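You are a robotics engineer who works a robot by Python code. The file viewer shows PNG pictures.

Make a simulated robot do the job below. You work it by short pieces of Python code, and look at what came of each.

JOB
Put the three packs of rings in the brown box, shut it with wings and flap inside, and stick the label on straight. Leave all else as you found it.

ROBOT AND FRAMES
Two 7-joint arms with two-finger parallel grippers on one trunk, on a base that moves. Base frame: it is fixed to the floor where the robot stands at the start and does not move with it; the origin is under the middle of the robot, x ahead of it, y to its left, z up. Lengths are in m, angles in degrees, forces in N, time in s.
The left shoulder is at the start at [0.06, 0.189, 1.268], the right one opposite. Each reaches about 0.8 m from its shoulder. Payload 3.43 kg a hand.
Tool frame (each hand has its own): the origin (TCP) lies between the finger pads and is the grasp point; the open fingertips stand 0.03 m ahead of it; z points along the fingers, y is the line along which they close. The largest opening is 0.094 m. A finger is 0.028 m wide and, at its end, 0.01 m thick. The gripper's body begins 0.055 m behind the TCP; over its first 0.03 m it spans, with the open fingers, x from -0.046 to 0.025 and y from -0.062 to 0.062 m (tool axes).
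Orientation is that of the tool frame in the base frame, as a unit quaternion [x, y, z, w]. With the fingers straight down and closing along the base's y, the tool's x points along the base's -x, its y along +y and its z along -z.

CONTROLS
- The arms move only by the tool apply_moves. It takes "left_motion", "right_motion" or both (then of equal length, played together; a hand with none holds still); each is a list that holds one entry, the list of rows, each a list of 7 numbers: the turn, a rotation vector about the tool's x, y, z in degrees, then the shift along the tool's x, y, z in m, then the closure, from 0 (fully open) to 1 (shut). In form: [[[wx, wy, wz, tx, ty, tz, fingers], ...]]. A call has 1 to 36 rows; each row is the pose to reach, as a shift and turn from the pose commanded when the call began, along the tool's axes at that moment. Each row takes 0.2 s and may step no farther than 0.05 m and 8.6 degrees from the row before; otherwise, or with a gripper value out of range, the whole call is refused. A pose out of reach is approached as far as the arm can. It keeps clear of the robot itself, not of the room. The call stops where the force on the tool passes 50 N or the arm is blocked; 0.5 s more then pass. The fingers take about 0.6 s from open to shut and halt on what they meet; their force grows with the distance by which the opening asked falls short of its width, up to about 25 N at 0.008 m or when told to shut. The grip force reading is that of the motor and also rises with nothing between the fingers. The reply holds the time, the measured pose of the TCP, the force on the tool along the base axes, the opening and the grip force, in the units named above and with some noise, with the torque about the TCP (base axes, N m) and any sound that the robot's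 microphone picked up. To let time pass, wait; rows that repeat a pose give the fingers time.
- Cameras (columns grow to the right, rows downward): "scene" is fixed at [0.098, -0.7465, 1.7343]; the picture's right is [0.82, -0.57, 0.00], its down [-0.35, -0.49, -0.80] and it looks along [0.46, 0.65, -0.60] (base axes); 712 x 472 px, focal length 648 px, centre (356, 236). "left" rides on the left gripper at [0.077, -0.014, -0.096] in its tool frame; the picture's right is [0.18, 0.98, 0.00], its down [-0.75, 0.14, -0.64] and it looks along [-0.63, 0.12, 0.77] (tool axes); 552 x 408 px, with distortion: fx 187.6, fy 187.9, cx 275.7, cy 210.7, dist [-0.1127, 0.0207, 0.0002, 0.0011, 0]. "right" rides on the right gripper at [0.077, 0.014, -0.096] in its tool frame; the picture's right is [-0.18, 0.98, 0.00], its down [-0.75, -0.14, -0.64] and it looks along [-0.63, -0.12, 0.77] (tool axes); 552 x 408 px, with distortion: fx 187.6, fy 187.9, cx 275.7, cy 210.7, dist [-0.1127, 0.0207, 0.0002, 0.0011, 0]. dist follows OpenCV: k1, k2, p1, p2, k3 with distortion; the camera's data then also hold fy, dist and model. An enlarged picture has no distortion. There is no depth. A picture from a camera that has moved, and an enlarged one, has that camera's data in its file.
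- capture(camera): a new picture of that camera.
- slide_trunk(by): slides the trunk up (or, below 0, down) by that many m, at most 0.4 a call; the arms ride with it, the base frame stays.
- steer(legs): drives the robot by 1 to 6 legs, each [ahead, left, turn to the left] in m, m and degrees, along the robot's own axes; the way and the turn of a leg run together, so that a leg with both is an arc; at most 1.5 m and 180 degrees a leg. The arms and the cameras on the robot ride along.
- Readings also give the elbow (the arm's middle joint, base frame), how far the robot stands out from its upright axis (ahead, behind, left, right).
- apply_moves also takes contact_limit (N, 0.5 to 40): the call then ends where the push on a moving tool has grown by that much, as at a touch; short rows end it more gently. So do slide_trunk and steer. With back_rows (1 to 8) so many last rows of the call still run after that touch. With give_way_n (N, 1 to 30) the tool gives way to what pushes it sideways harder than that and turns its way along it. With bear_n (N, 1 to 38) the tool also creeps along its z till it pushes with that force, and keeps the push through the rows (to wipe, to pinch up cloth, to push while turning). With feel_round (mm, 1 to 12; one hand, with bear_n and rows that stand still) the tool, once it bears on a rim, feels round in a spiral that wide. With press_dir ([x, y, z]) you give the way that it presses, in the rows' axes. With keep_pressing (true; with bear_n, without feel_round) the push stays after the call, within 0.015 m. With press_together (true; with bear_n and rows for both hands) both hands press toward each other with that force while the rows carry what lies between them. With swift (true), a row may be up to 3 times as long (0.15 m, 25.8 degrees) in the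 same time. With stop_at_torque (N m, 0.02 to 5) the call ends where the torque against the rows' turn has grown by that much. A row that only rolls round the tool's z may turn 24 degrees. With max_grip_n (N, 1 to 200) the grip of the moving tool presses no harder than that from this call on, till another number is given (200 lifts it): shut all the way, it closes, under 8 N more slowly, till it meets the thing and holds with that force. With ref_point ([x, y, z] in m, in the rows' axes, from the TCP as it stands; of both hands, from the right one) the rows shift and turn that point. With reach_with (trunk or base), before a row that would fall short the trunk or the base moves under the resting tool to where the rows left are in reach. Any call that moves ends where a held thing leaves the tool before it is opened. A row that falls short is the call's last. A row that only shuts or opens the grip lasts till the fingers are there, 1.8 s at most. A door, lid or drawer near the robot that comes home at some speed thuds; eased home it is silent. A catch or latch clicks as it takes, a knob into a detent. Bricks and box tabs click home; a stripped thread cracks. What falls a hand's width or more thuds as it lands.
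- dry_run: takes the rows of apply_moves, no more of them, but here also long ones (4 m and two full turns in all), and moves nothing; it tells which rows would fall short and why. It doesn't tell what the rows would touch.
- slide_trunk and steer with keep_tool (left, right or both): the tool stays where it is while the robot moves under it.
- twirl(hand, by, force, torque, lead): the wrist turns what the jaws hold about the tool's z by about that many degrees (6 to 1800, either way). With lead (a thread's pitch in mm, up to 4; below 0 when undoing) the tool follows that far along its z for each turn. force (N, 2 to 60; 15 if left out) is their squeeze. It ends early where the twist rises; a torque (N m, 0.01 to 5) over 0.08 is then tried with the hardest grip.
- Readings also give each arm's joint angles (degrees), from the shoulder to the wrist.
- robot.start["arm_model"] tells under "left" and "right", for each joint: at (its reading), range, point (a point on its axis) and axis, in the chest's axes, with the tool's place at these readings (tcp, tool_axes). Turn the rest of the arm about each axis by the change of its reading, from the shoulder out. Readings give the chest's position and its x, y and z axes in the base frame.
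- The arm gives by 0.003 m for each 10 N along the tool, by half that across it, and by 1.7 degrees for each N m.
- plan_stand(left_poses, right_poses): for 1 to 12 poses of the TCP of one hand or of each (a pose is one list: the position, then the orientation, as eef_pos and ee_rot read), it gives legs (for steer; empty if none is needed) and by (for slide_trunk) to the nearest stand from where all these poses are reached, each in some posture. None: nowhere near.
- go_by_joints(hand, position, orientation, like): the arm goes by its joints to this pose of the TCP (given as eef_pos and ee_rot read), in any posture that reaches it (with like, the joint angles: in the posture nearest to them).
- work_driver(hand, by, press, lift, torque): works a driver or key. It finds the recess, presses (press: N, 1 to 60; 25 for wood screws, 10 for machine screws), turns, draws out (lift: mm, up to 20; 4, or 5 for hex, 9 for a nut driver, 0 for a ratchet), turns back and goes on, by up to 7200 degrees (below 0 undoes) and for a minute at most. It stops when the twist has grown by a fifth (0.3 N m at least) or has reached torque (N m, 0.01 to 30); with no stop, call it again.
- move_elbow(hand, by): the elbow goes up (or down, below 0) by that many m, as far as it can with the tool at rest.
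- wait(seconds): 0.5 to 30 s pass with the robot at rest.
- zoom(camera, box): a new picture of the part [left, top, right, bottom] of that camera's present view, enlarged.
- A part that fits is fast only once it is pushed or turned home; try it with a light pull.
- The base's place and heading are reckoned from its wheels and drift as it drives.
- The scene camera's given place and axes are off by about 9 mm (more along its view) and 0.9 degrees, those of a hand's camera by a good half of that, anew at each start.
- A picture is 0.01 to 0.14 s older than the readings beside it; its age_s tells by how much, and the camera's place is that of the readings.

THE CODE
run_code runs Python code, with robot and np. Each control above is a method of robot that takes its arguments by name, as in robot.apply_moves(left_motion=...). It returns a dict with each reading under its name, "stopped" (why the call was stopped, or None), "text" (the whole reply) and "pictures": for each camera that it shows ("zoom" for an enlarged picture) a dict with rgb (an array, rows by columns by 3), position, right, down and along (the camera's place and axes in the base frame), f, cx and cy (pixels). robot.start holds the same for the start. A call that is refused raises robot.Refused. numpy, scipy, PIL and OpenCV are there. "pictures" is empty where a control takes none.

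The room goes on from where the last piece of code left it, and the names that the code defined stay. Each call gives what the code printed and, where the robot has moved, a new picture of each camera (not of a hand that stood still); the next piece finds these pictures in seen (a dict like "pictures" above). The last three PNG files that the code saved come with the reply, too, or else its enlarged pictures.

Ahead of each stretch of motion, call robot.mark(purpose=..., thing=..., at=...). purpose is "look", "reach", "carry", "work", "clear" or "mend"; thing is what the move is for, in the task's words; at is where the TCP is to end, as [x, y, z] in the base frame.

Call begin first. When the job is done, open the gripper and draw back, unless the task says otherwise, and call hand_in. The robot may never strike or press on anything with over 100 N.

Request:
begin()

```text
The code runs in /workdir/runs/start0.
time_s: 0.0
left_eef_pos: [0.3907, 0.202, 0.9967]
left_ee_rot: [0.0, 1.0, 0.0, 0.0]
left_wrist_force: [-0.2, 0.4, 0.3]
left_wrist_torque: [0.01, 0.0, 0.0]
left_opening: 0.094
left_grip_force: 0.1
left_joint angles: [2.3, 28.5, 31.3, 106.4, 0.0, 13.8, -2.3]
left_elbow: [0.2899, 0.1984, 1.4571]
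right_eef_pos: [0.3335, -0.1092, 0.9949]
right_ee_rot: [-0.001, 1.0, 0.0, 0.0]
right_wrist_force: [0.0, -0.3, 0.1]
right_wrist_torque: [-0.01, 0.0, -0.03]
right_opening: 0.094
right_grip_force: 0.1
right_joint angles: [-16.4, 25.0, 32.8, 116.3, -0.1, 6.0, 16.5]
right_elbow: [0.2708, -0.1285, 1.4667]
trunk travel left (down, up): [-0.84, 0.15]
robot x, y, heading: [-0.002, -0.0002, 0.2]
stands out: [0.436, 0.23, 0.264, 0.27]
chest position: [0.0024, 0.0004, 1.2667]
chest axes: [[1.0, 0.0, -0.0016], [0.0, 1.0, -0.0003], [0.0016, 0.0003, 1.0]]
at 0 s; pictures: scene, right, left
```

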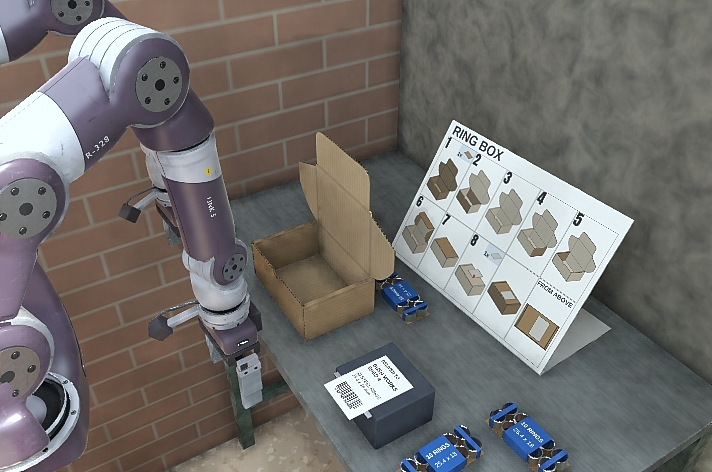

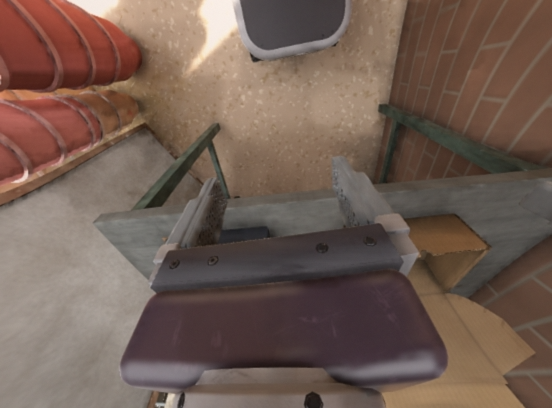

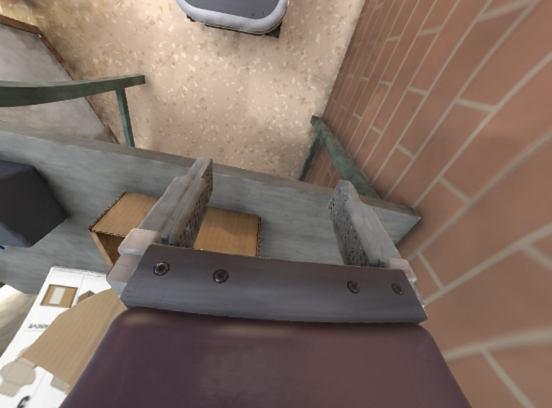

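```python
from PIL import Image
import cv2
print(robot.start.keys())
print(robot.start['arm_model'])
def Z(cam,box,name):
    r=robot.zoom(camera=cam,box=box)
    p=r['pictures']['zoom']
    Image.fromarray(p['rgb']).save(name)
    print({k:(v if k!='rgb' else v.shape) for k,v in p.items()})
    return p
z1=Z('scene',[390,110,640,380],'z1.png')
z2=Z('scene',[235,120,445,350],'z2.png')
z3=Z('scene',[310,330,590,472],'z3.png')
```

```text
dict_keys(['stopped', 'text', 'time_s', 'left_eef_pos', 'left_ee_rot', 'left_wrist_force', 'left_wrist_torque', 'left_opening', 'left_grip_force', 'left_joint angles', 'left_elbow', 'right_eef_pos', 'right_ee_rot', 'right_wrist_force', 'right_wrist_torque', 'right_opening', 'right_grip_force', 'right_joint angles', 'right_elbow', 'trunk travel left (down, up)', 'robot x, y, heading', 'stands out', 'chest position', 'chest axes', 'pictures', 'arm_model'])
{'left': {'at': [2.26, 28.54, 31.27, 106.38, 0.0, 13.78, -2.26], 'range': [[-129.0, 129.0], [-18.0, 155.0], [-26.0, 95.0], [2.0, 147.0], [-164.0, 164.0], [-115.0, 55.0], [-172.0, 172.0]], 'point': [[0.0582, 0.1884, -0.0994], [0.058, 0.1884, 0.0006], [0.1336, 0.1914, 0.1401], [0.288, 0.1974, 0.1903], [0.3425, 0.1996, 0.1146], [0.3866, 0.2014, -0.064], [0.3868, 0.2014, -0.134]], 'axis': [[-0.0016, -0.0003, 1.0], [-0.0394, 0.9992, 0.0003], [-0.0394, 0.9992, 0.0003], [-0.0394, 0.9992, 0.0003], [-0.2401, -0.0097, 0.9707], [-0.0394, 0.9992, 0.0003], [-0.0022, -0.0004, 1.0]], 'slides': [False, False, False, False, False, False, False], 'tcp': [0.3871, 0.2015, -0.269], 'tool_axes': [[-1.0, 0.0001, -0.0022], [0.0001, 1.0, 0.0004], [0.0022, 0.0004, -1.0]]}, 'right': {'at': [-16.41, 24.97, 32.75, 116.26, -0.06, 5.98, 16.47], 'range': [[-129.0, 129.0], [-18.0, 155.0], [-26.0, 95.0], [2.0, 147.0], [-164.0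, 164.0], [-115.0, 55.0], [-172.0, 172.0]], 'point': [[0.0582, -0.1892, -0.0996], [0.058, -0.1892, 0.0004], [0.1221, -0.1704, 0.1445], [0.2685, -0.1272, 0.2002], [0.3104, -0.1149, 0.1178], [0.3292, -0.1094, -0.0651], [0.3293, -0.1094, -0.1351]], 'axis': [[0.0016, 0.0003, -1.0], [-0.2825, 0.9593, -0.0001], [-0.2825, 0.9593, -0.0001], [-0.2825, 0.9593, -0.0001], [0.102, 0.0299, -0.9943], [-0.2835, 0.959, -0.0002], [0.002, 0.0003, -1.0]], 'slides': [False, False, False, False, False, False, False], 'tcp': [0.3296, -0.1093, -0.2701], 'tool_axes': [[-1.0, 0.0, -0.002], [0.0, 1.0, 0.0003], [0.002, 0.0003, -1.0]]}}
{'position': array([ 0.098 , -0.7465,  1.7343]), 'right': array([ 0.8192, -0.5735,  0.    ]), 'down': array([-0.3457, -0.4938, -0.7979]), 'along': array([ 0.4576,  0.6536, -0.6028]), 'f': 1133.5, 'cx': 89.7, 'cy': 220.3, 'age_s': 0.02, 'rgb': (472, 712, 3)}
{'position': array([ 0.098 , -0.7465,  1.7343]), 'right': array([ 0.8192, -0.5735,  0.    ]), 'down': array([-0.3457, -0.4938, -0.7979]), 'along': array([ 0.4576,  0.6536, -0.6028]), 'f': 1330.6, 'cx': 388.8, 'cy': 238.1, 'age_s': 0.02, 'rgb': (472, 712, 3)}
{'position': array([ 0.098 , -0.7465,  1.7343]), 'right': array([ 0.8192, -0.5735,  0.    ]), 'down': array([-0.3457, -0.4938, -0.7979]), 'along': array([ 0.4576,  0.6536, -0.6028]), 'f': 1648.8, 'cx': 117.0, 'cy': -128.1, 'age_s': 0.02, 'rgb': (472, 712, 3)}
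at 0 s; pictures: z1.png, z2.png, z3.png
```

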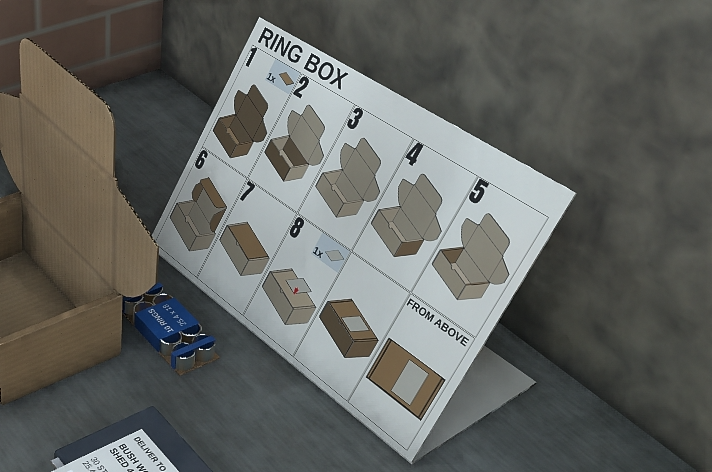

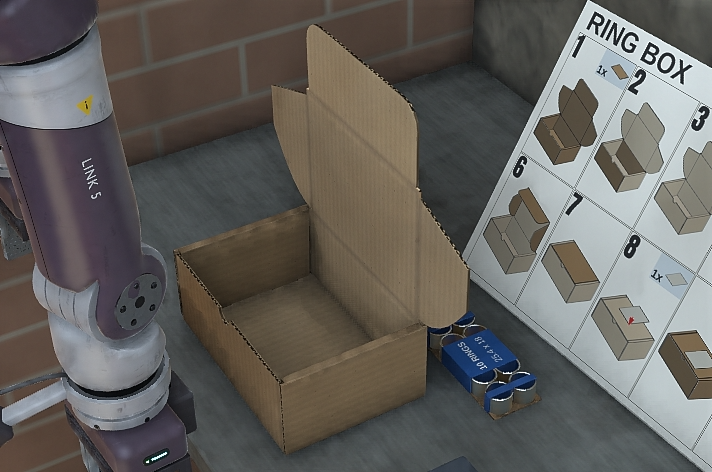

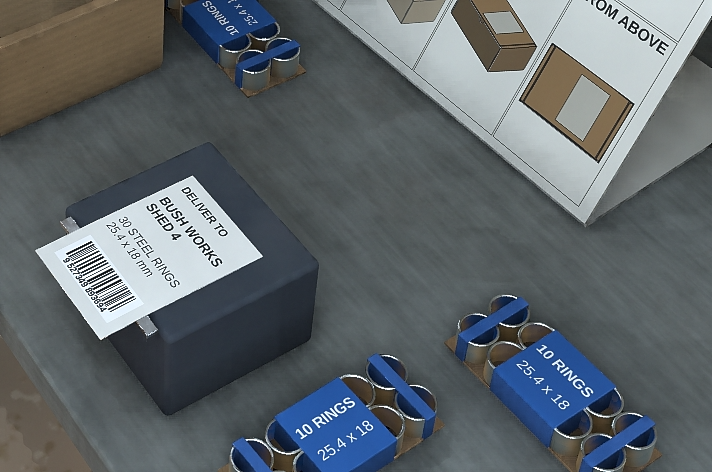

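```python
z1=Z('scene',[395,200,495,310],'z1.png')
z2=Z('scene',[470,250,580,360],'z2.png')
z3=Z('scene',[420,140,610,290],'z3.png')
```

```text
{'position': array([ 0.098 , -0.7465,  1.7343]), 'right': array([ 0.8192, -0.5735,  0.    ]), 'down': array([-0.3457, -0.4938, -0.7979]), 'along': array([ 0.4576,  0.6536, -0.6028]), 'f': 2782.2, 'cx': -25.9, 'cy': 154.5, 'age_s': 0.02, 'rgb': (472, 712, 3)}
{'position': array([ 0.098 , -0.7465,  1.7343]), 'right': array([ 0.8192, -0.5735,  0.    ]), 'down': array([-0.3457, -0.4938, -0.7979]), 'along': array([ 0.4576,  0.6536, -0.6028]), 'f': 2782.2, 'cx': -369.2, 'cy': -60.1, 'age_s': 0.02, 'rgb': (472, 712, 3)}
{'position': array([ 0.098 , -0.7465,  1.7343]), 'right': array([ 0.8192, -0.5735,  0.    ]), 'down': array([-0.3457, -0.4938, -0.7979]), 'along': array([ 0.4576,  0.6536, -0.6028]), 'f': 2040.3, 'cx': -144.3, 'cy': 302.1, 'age_s': 0.02, 'rgb': (472, 712, 3)}
at 0 s; pictures: z1.png, z2.png, z3.png
```

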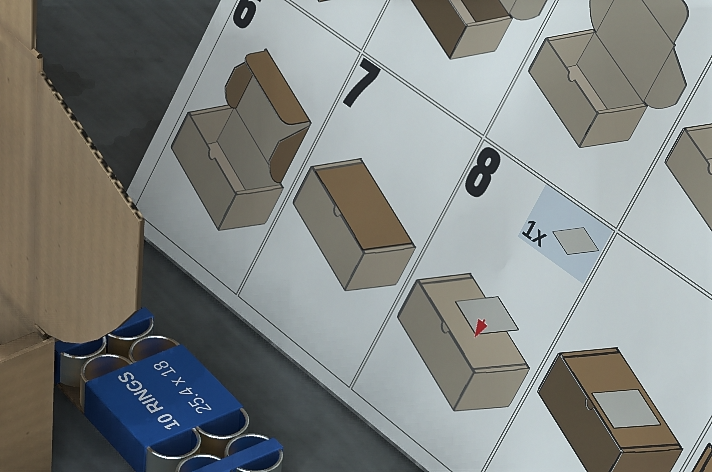

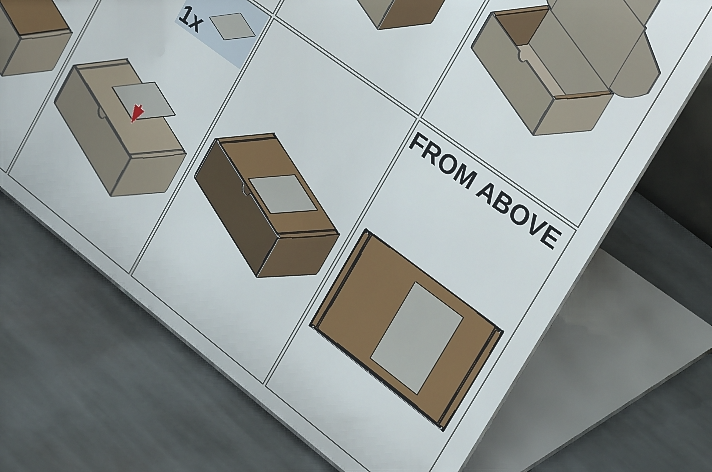

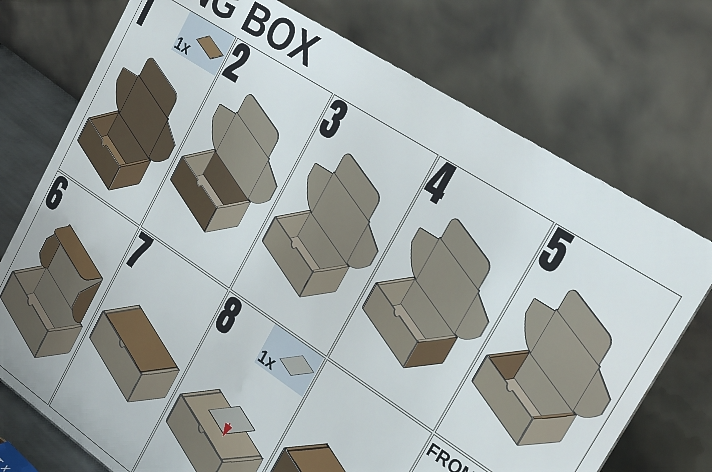

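```python
def Zq(cam,box):
    return robot.zoom(camera=cam,box=box)['pictures']['zoom']
def ray(p,u,v):
    if 'dist' in p and p.get('dist') is not None:
        K=np.array([[p['f'],0,p['cx']],[0,p.get('fy',p['f']),p['cy']],[0,0,1]])
        xy=cv2.undistortPointsIter(np.array([[[u,v]]],float),K,np.array(p['dist'],float),None,None,(3,100,1e-9))[0,0]
    else:
        xy=[(u-p['cx'])/p['f'],(v-p['cy'])/p['f']]
    d=xy[0]*np.array(p['right'])+xy[1]*np.array(p['down'])+np.array(p['along'])
    return np.array(p['position'],float),d/np.linalg.norm(d)
def proj(p,X):
    X=np.atleast_2d(np.array(X,float))-np.array(p['position'])
    c=np.stack([X@np.array(p['right']),X@np.array(p['down']),X@np.array(p['along'])],1)
    x=c[:,0]/c[:,2];y=c[:,1]/c[:,2]
    if 'dist' in p and p.get('dist') is not None:
        k1,k2,p1,p2,k3=p['dist'];r2=x*x+y*y;rad=1+k1*r2+k2*r2**2+k3*r2**3
        x,y=x*rad+2*p1*x*y+p2*(r2+2*x*x),y*rad+p1*(r2+2*y*y)+2*p2*x*y
    return np.stack([x*p['f']+p['cx'],y*p.get('fy',p['f'])+p['cy']],1)
def onz(p,u,v,z):
    o,d=ray(p,u,v);return o+d*(z-o[2])/d[2]
def tri(obs):
    A=np.zeros((3,3));b=np.zeros(3)
    for p,u,v in obs:
        o,d=ray(p,u,v);M=np.eye(3)-np.outer(d,d);A+=M;b+=M@o
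    X=np.linalg.solve(A,b)
    return X,[float(np.linalg.norm(np.cross(X-ray(p,u,v)[0],ray(p,u,v)[1]))) for p,u,v in obs]
S0=robot.start['pictures']
print({k:(v if k!='rgb' else v.shape) for k,v in S0['left'].items()})
za=Zq('scene',[495,290,580,365])
Image.fromarray(za['rgb']).resize((1424,944),Image.LANCZOS).save('z1.png')
zb=Zq('scene',[240,215,400,345])
Image.fromarray(zb['rgb']).resize((1424,944),Image.LANCZOS).save('z2.png')
zc=Zq('scene',[280,125,410,290])
Image.fromarray(zc['rgb']).resize((1424,944),Image.LANCZOS).save('z3.png')
```

```text
{'position': array([0.3147, 0.188 , 1.092 ]), 'right': array([-1.844e-01,  9.828e-01,  6.000e-04]), 'down': array([0.7536, 0.141 , 0.6419]), 'along': array([ 0.6309,  0.1187, -0.7667]), 'f': 187.6, 'cx': 275.7, 'cy': 210.7, 'fy': 187.9, 'dist': array([-0.1127,  0.0207,  0.0002,  0.0011,  0.    ]), 'model': 'radial', 'age_s': 0.035, 'rgb': (408, 552, 3)}
at 0 s; pictures: z1.png, z2.png, z3.png
```

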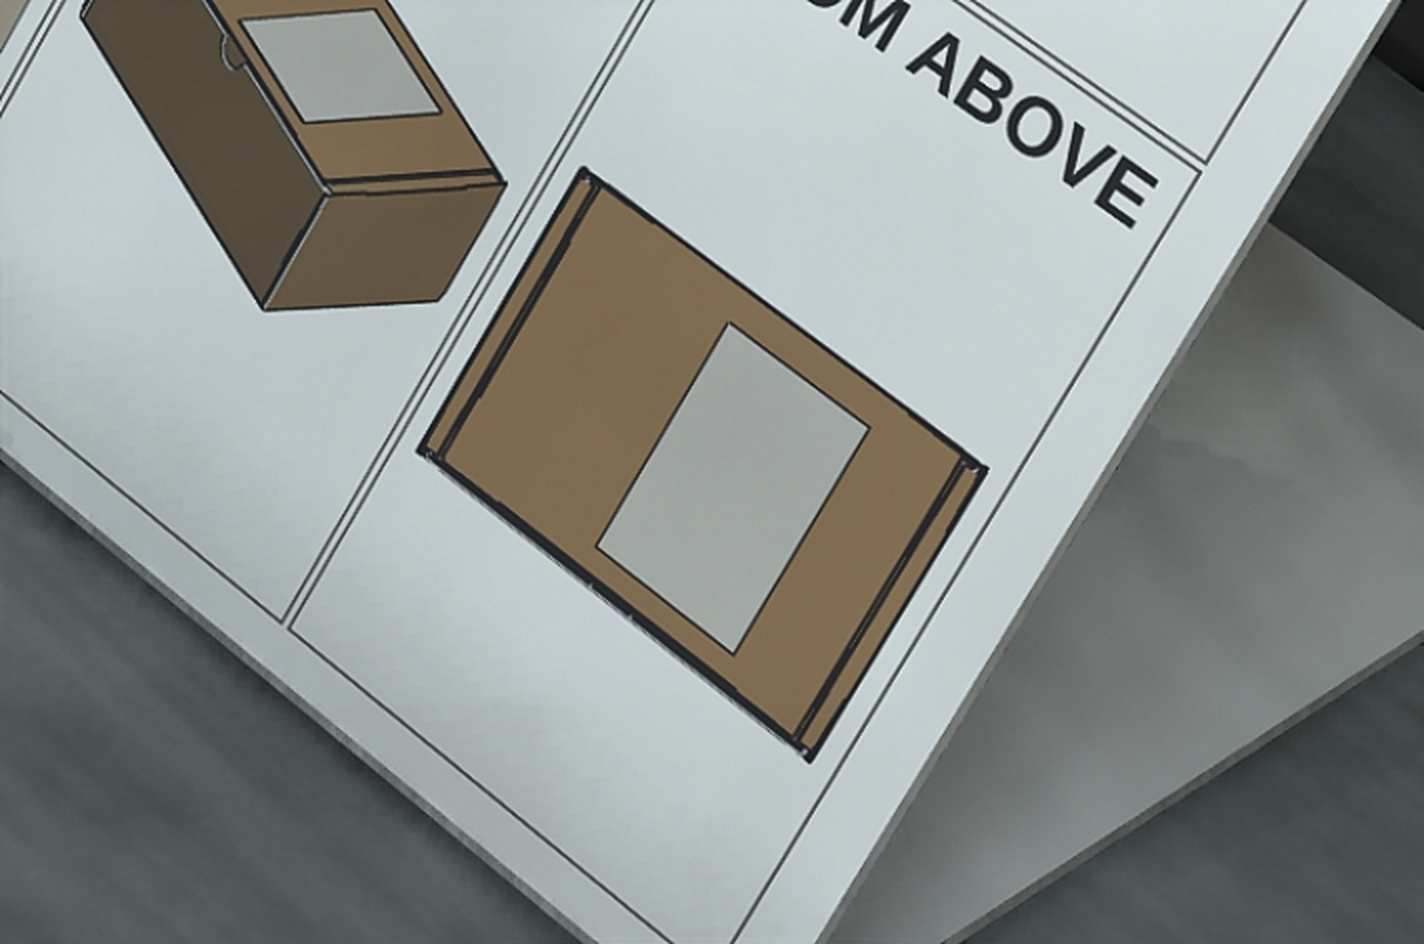

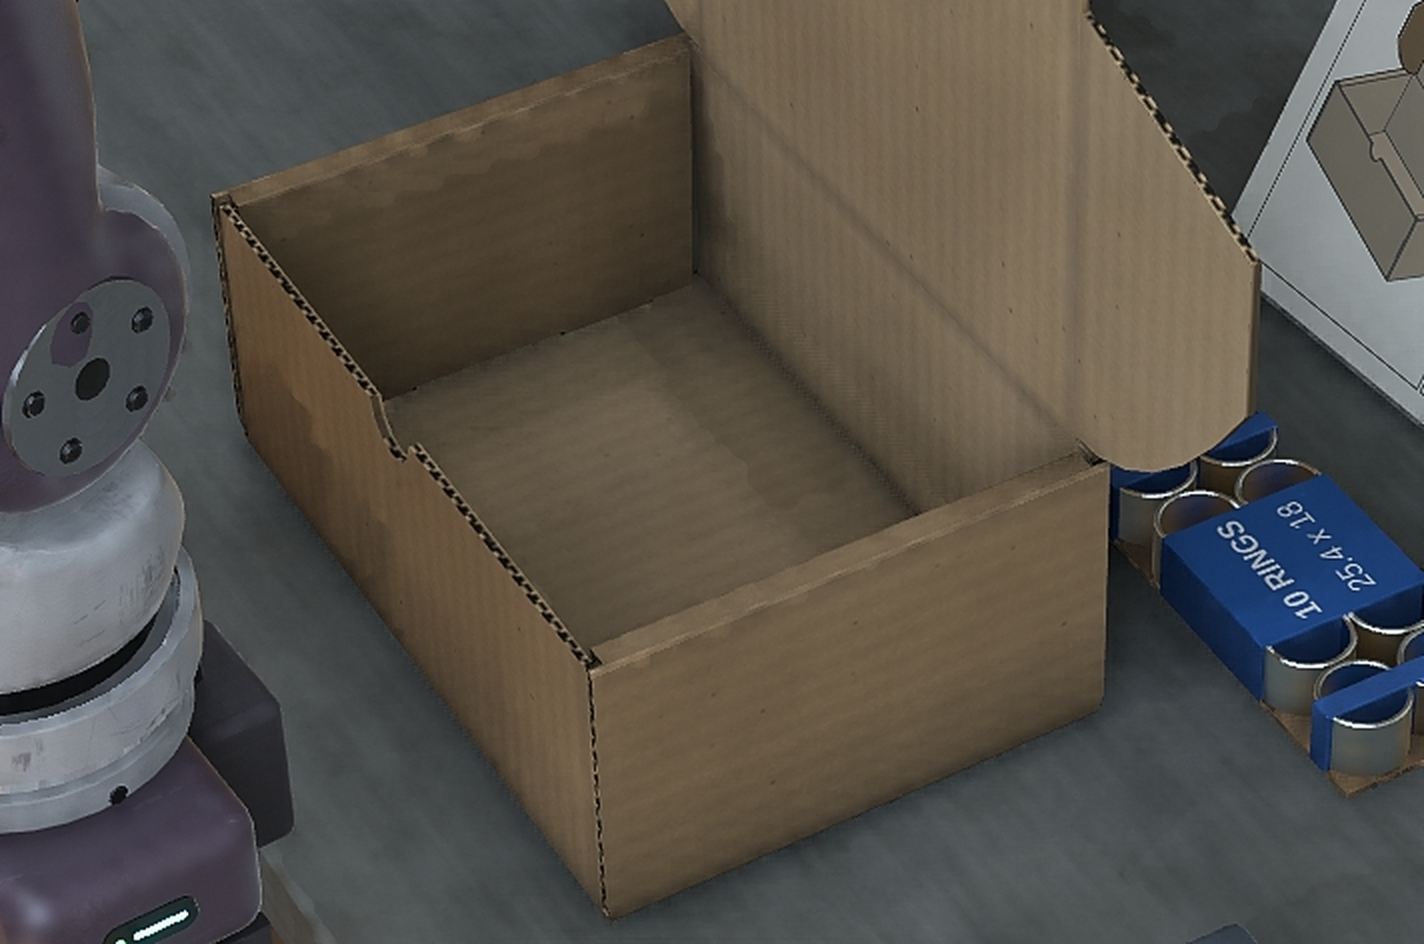

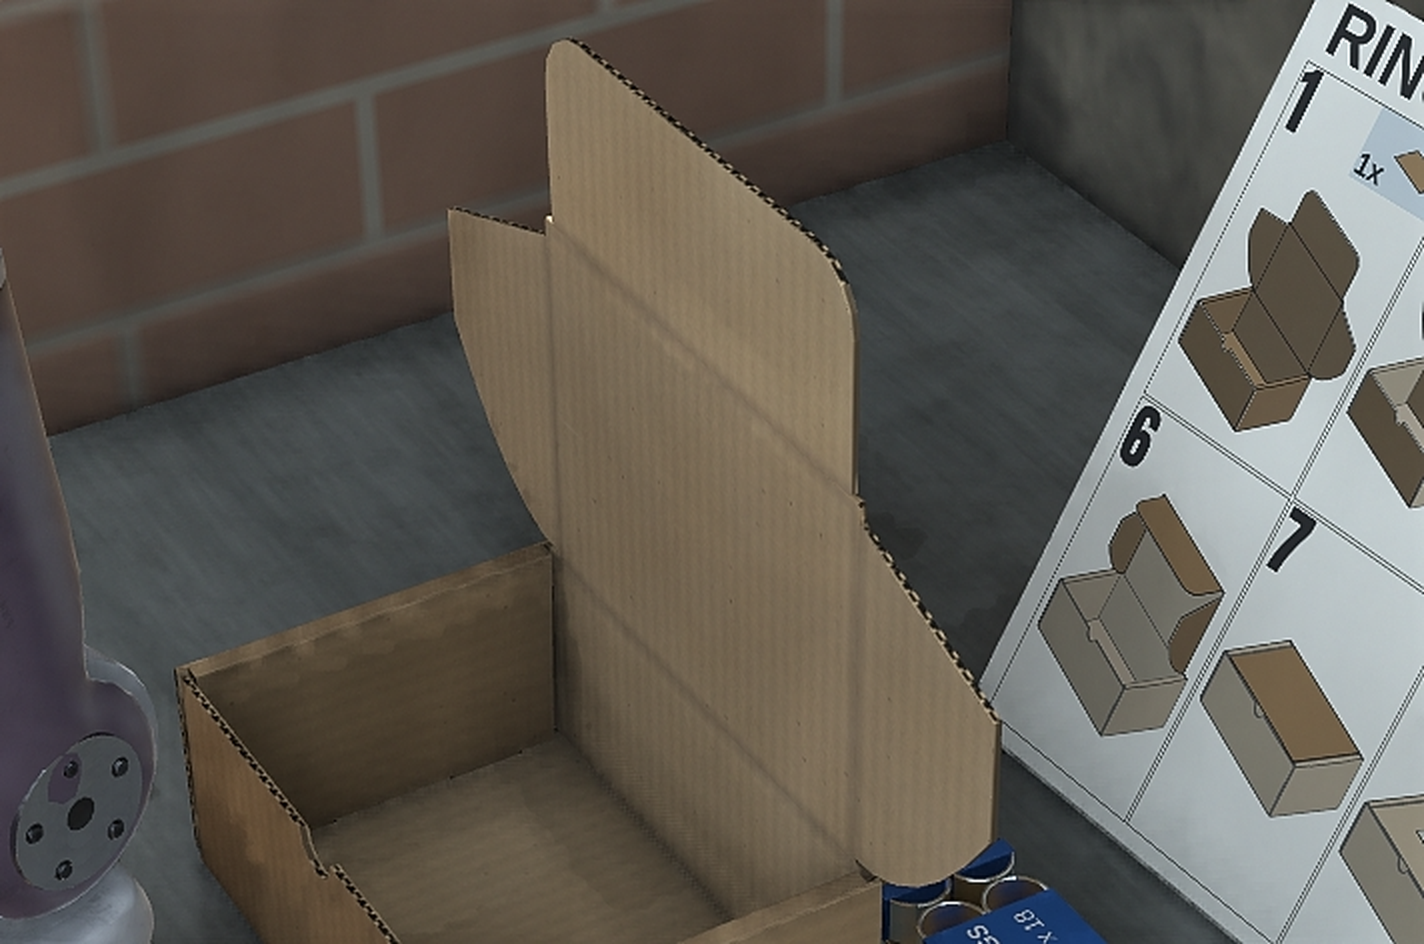

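```python
def sv(p,name,s=2):
    im=Image.fromarray(p['rgb']); im.resize((im.width*s,im.height*s),Image.LANCZOS).save(name)
zl=Zq('left',[70,170,280,300]); sv(zl,'z1.png')
zr=Zq('right',[380,190,552,408]); sv(zr,'z2.png')
zl2=Zq('left',[0,130,160,408]); sv(zl2,'z3.png')
print({k:(v if k!='rgb' else v.shape) for k,v in zl.items()})
```

```text
{'position': array([0.3147, 0.188 , 1.092 ]), 'right': array([-1.844e-01,  9.828e-01,  6.000e-04]), 'down': array([0.7536, 0.141 , 0.6419]), 'along': array([ 0.6309,  0.1187, -0.7667]), 'f': 422.5, 'cx': 542.2, 'cy': 141.0, 'age_s': 0.035, 'rgb': (411, 552, 3)}
at 0 s; pictures: z1.png, z2.png, z3.png
```

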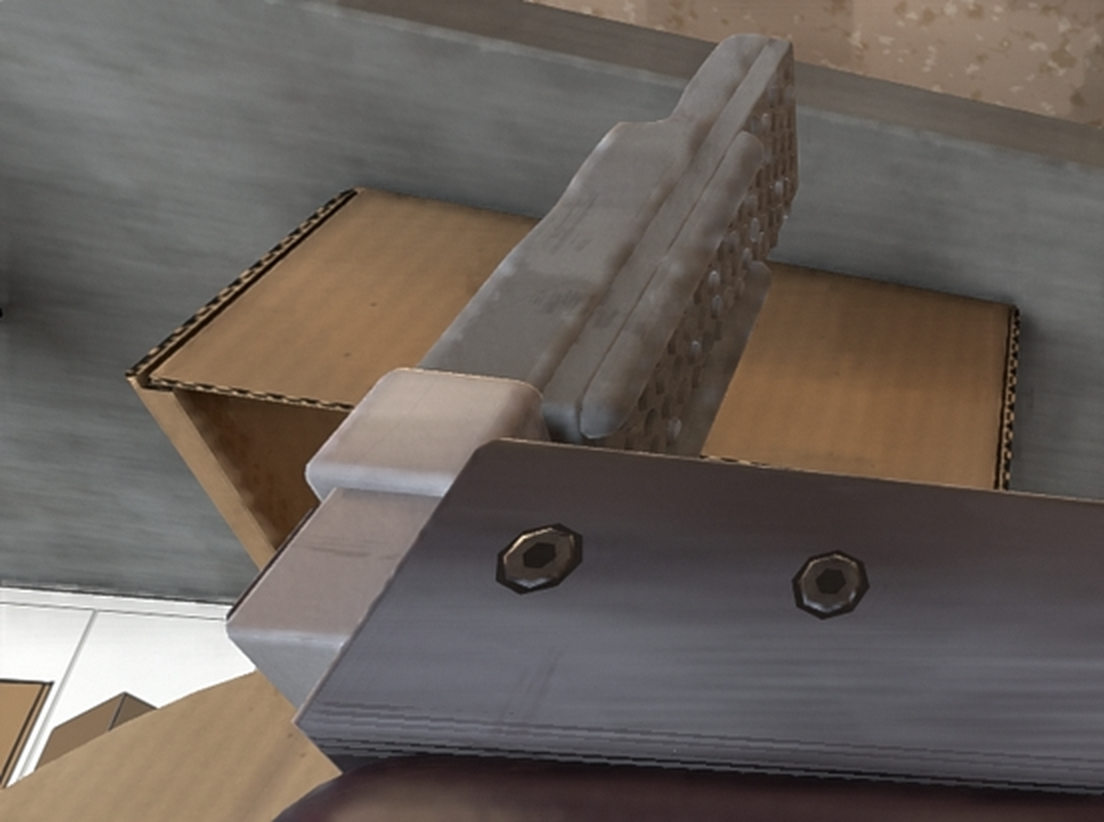

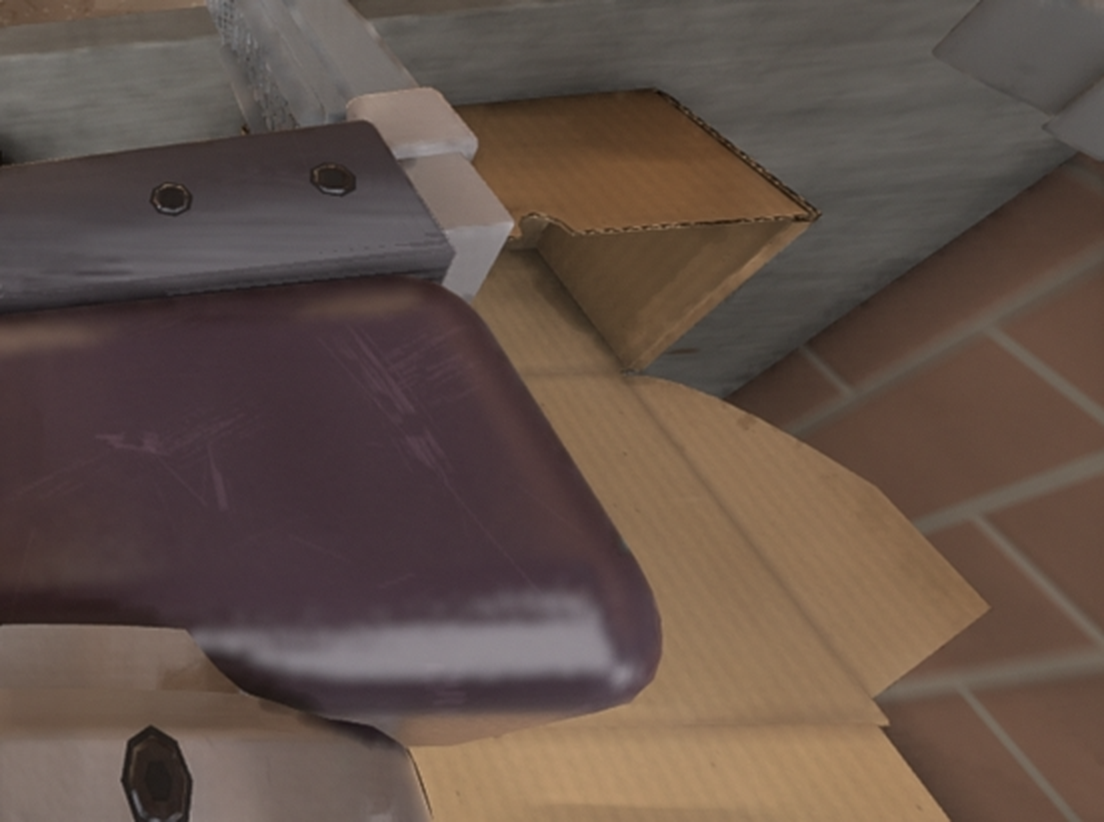

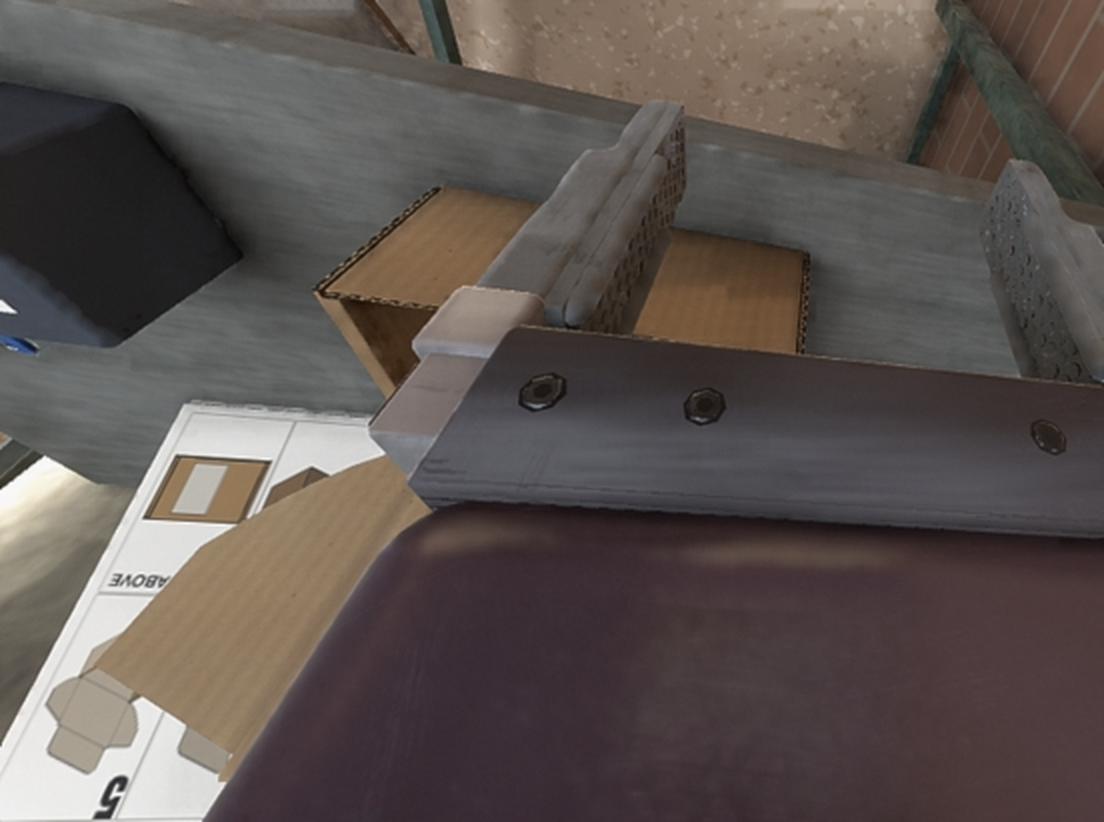

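```python
np.set_printoptions(precision=4,suppress=True,linewidth=150)
def h(p,u,v,s=2): return (p,(u+0.5)/s-0.5,(v+0.5)/s-0.5)
obs={'FRB':[h(zb,610,918),h(zl,355,188)],
'FRT':[h(zb,592,672),h(zl,127,376)],
'FLB':[h(zb,243,432),h(zl,1019,306),h(zr,660,89)],
'FLB_hands':[h(zl,1019,306),h(zr,660,89)],
'FLT':[h(zb,212,197),h(zr,821,214)],
'BLT':[h(zb,692,40),h(zr,632,373)],
'LW':[h(zc,449,209),h(zr,990,607)],
'LW2':[h(zc,455,318),h(zr,875,487)],
'RW':[h(zc,998,720),h(zl2,95,667)],
'RW2':[h(zc,995,838),h(zl2,200,548)],
'LTL':[h(zc,548,218),h(zr,888,725)],
'LTR':[h(zc,860,497),h(zl2,220,780)],
}
for k,o in obs.items(): print(k,*tri(o))
```

```text
FRB [ 0.5017 -0.0124  0.8658] [0.002608424408870816, 0.0026084244088709066]
FRT [ 0.5009 -0.0115  0.9495] [0.0017400206266052673, 0.001740020626605092]
FLB [0.5166 0.2006 0.8614] [0.008655697455978145, 0.002883613519124756, 0.009987514861059333]
FLB_hands [0.5298 0.2031 0.8479] [0.0015804143551048121, 0.00158041435510488]
FLT [0.517  0.2037 0.9406] [0.010118171029565083, 0.010118171029565127]
BLT [0.6609 0.1887 0.9426] [0.009258460282065877, 0.009258460282065636]
LW [0.673  0.2667 1.0432] [0.01028421472467755, 0.010284214724677608]
LW2 [0.6704 0.2633 0.9989] [0.010413937550426682, 0.010413937550426933]
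RW [ 0.6435 -0.0817  1.0549] [0.00025888546789574655, 0.00025888546789602036]
RW2 [ 0.6434 -0.0829  1.0102] [0.00042394753816736705, 0.0004239475381675476]
LTL [0.6677 0.1903 1.0782] [0.009752099771814546, 0.009752099771814545]
LTR [ 0.6473 -0.0066  1.0883] [0.0021312937683742746, 0.002131293768373958]
at 0 s; pictures: none, as the robot has not moved
```

```python
zf=Zq('scene',[140,295,290,415]); sv(zf,'z1.png')
zp=Zq('scene',[390,390,580,472]); sv(zp,'z2.png')
zlab=Zq('scene',[315,335,445,455]); sv(zlab,'z3.png')
```

```text
at 0 s; pictures: z1.png, z2.png, z3.png
```

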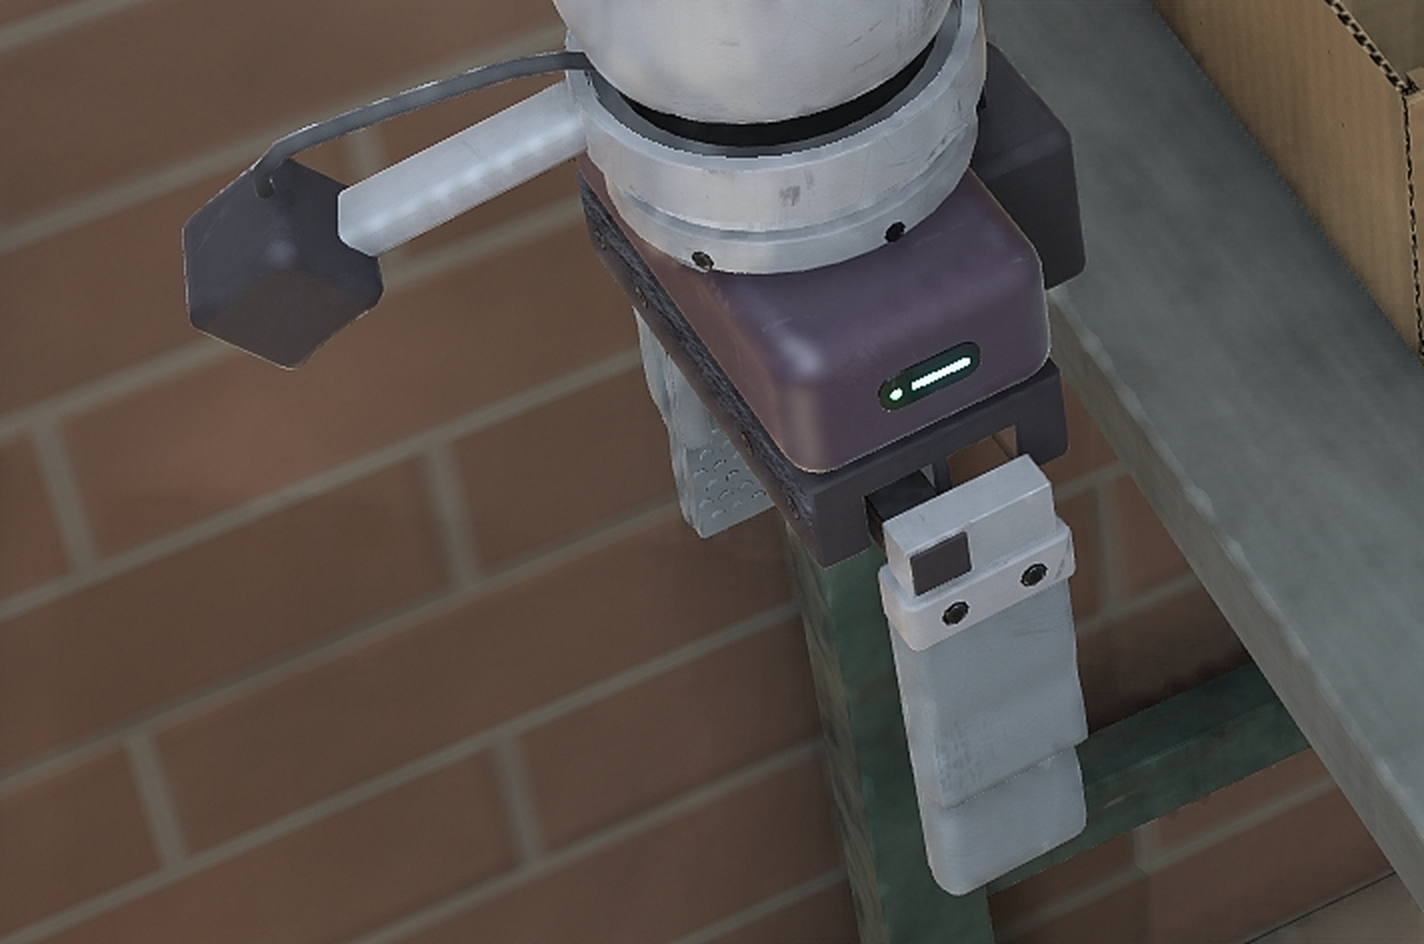

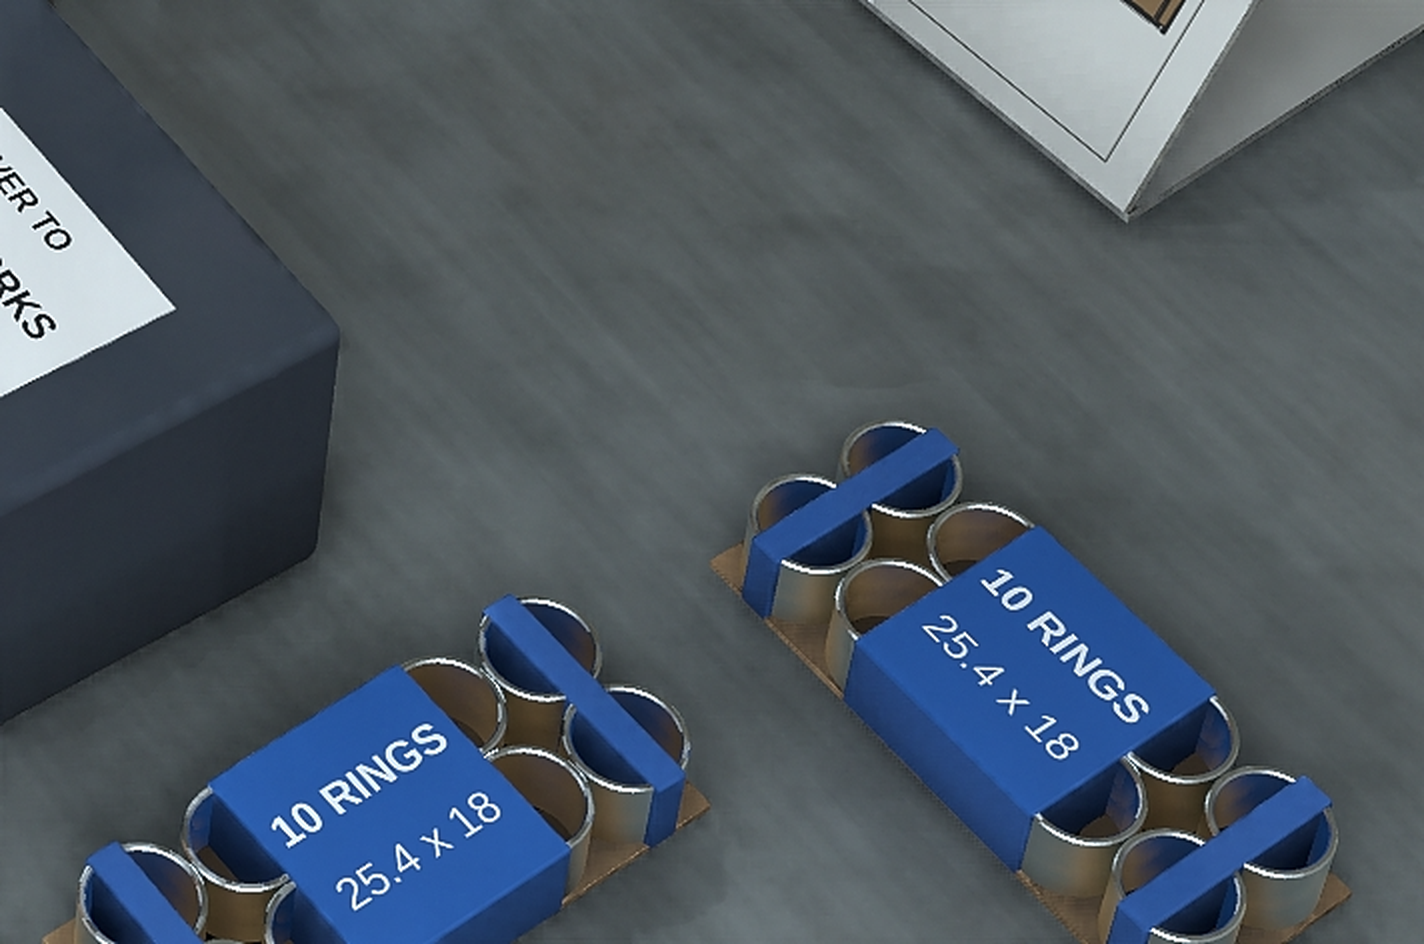

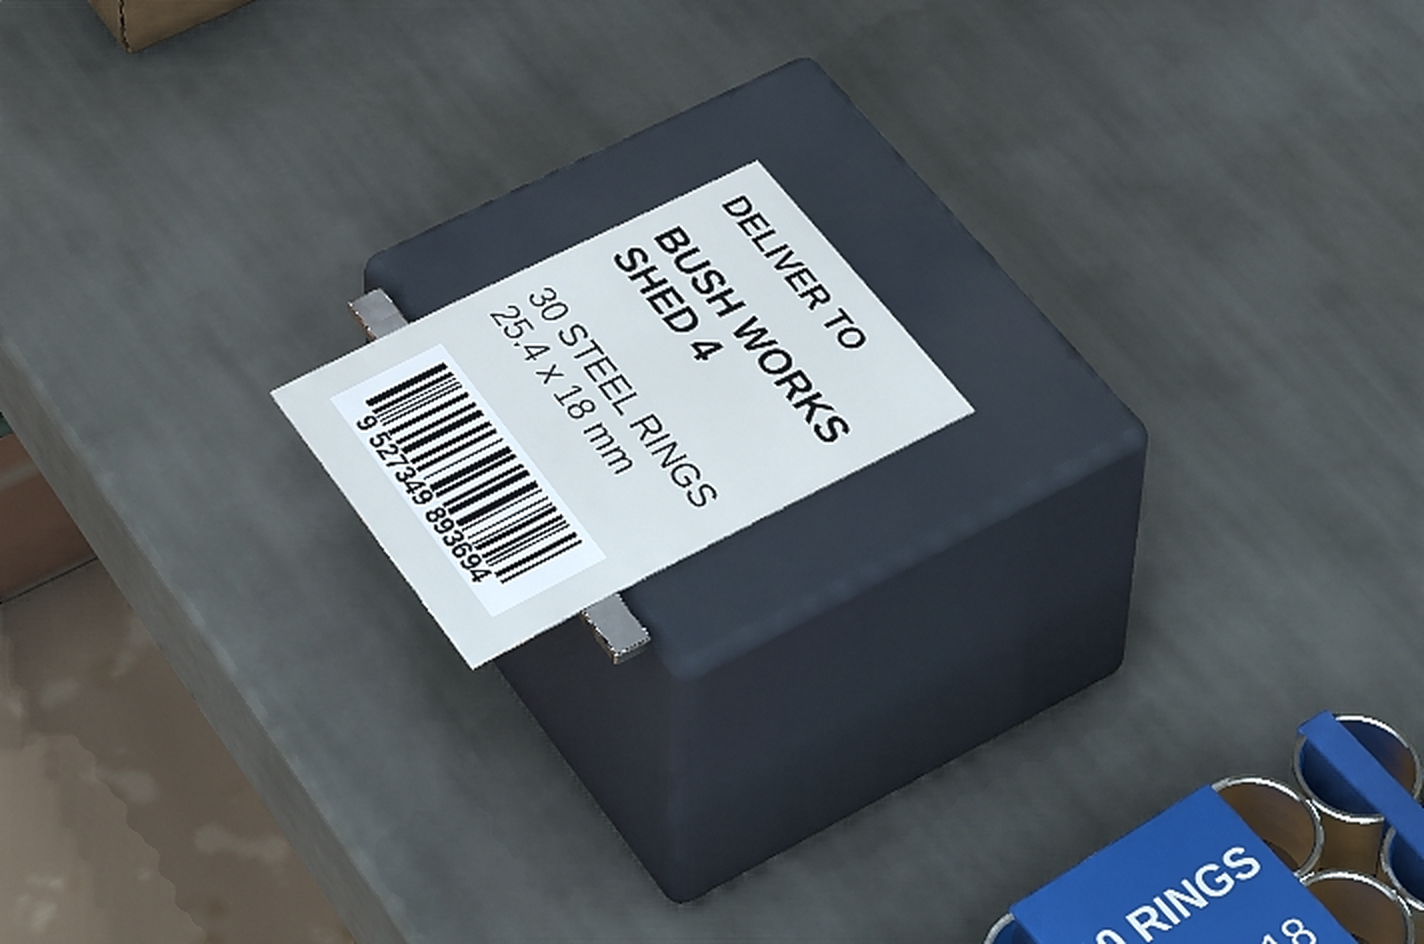

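```python
zfl=Zq('left',[110,140,440,330]); sv(zfl,'z1.png')
zfr=Zq('right',[120,140,440,330]); sv(zfr,'z2.png')
zp3=Zq('scene',[350,255,450,335]); sv(zp3,'z3.png')
```

```text
at 0 s; pictures: z1.png, z2.png, z3.png
```

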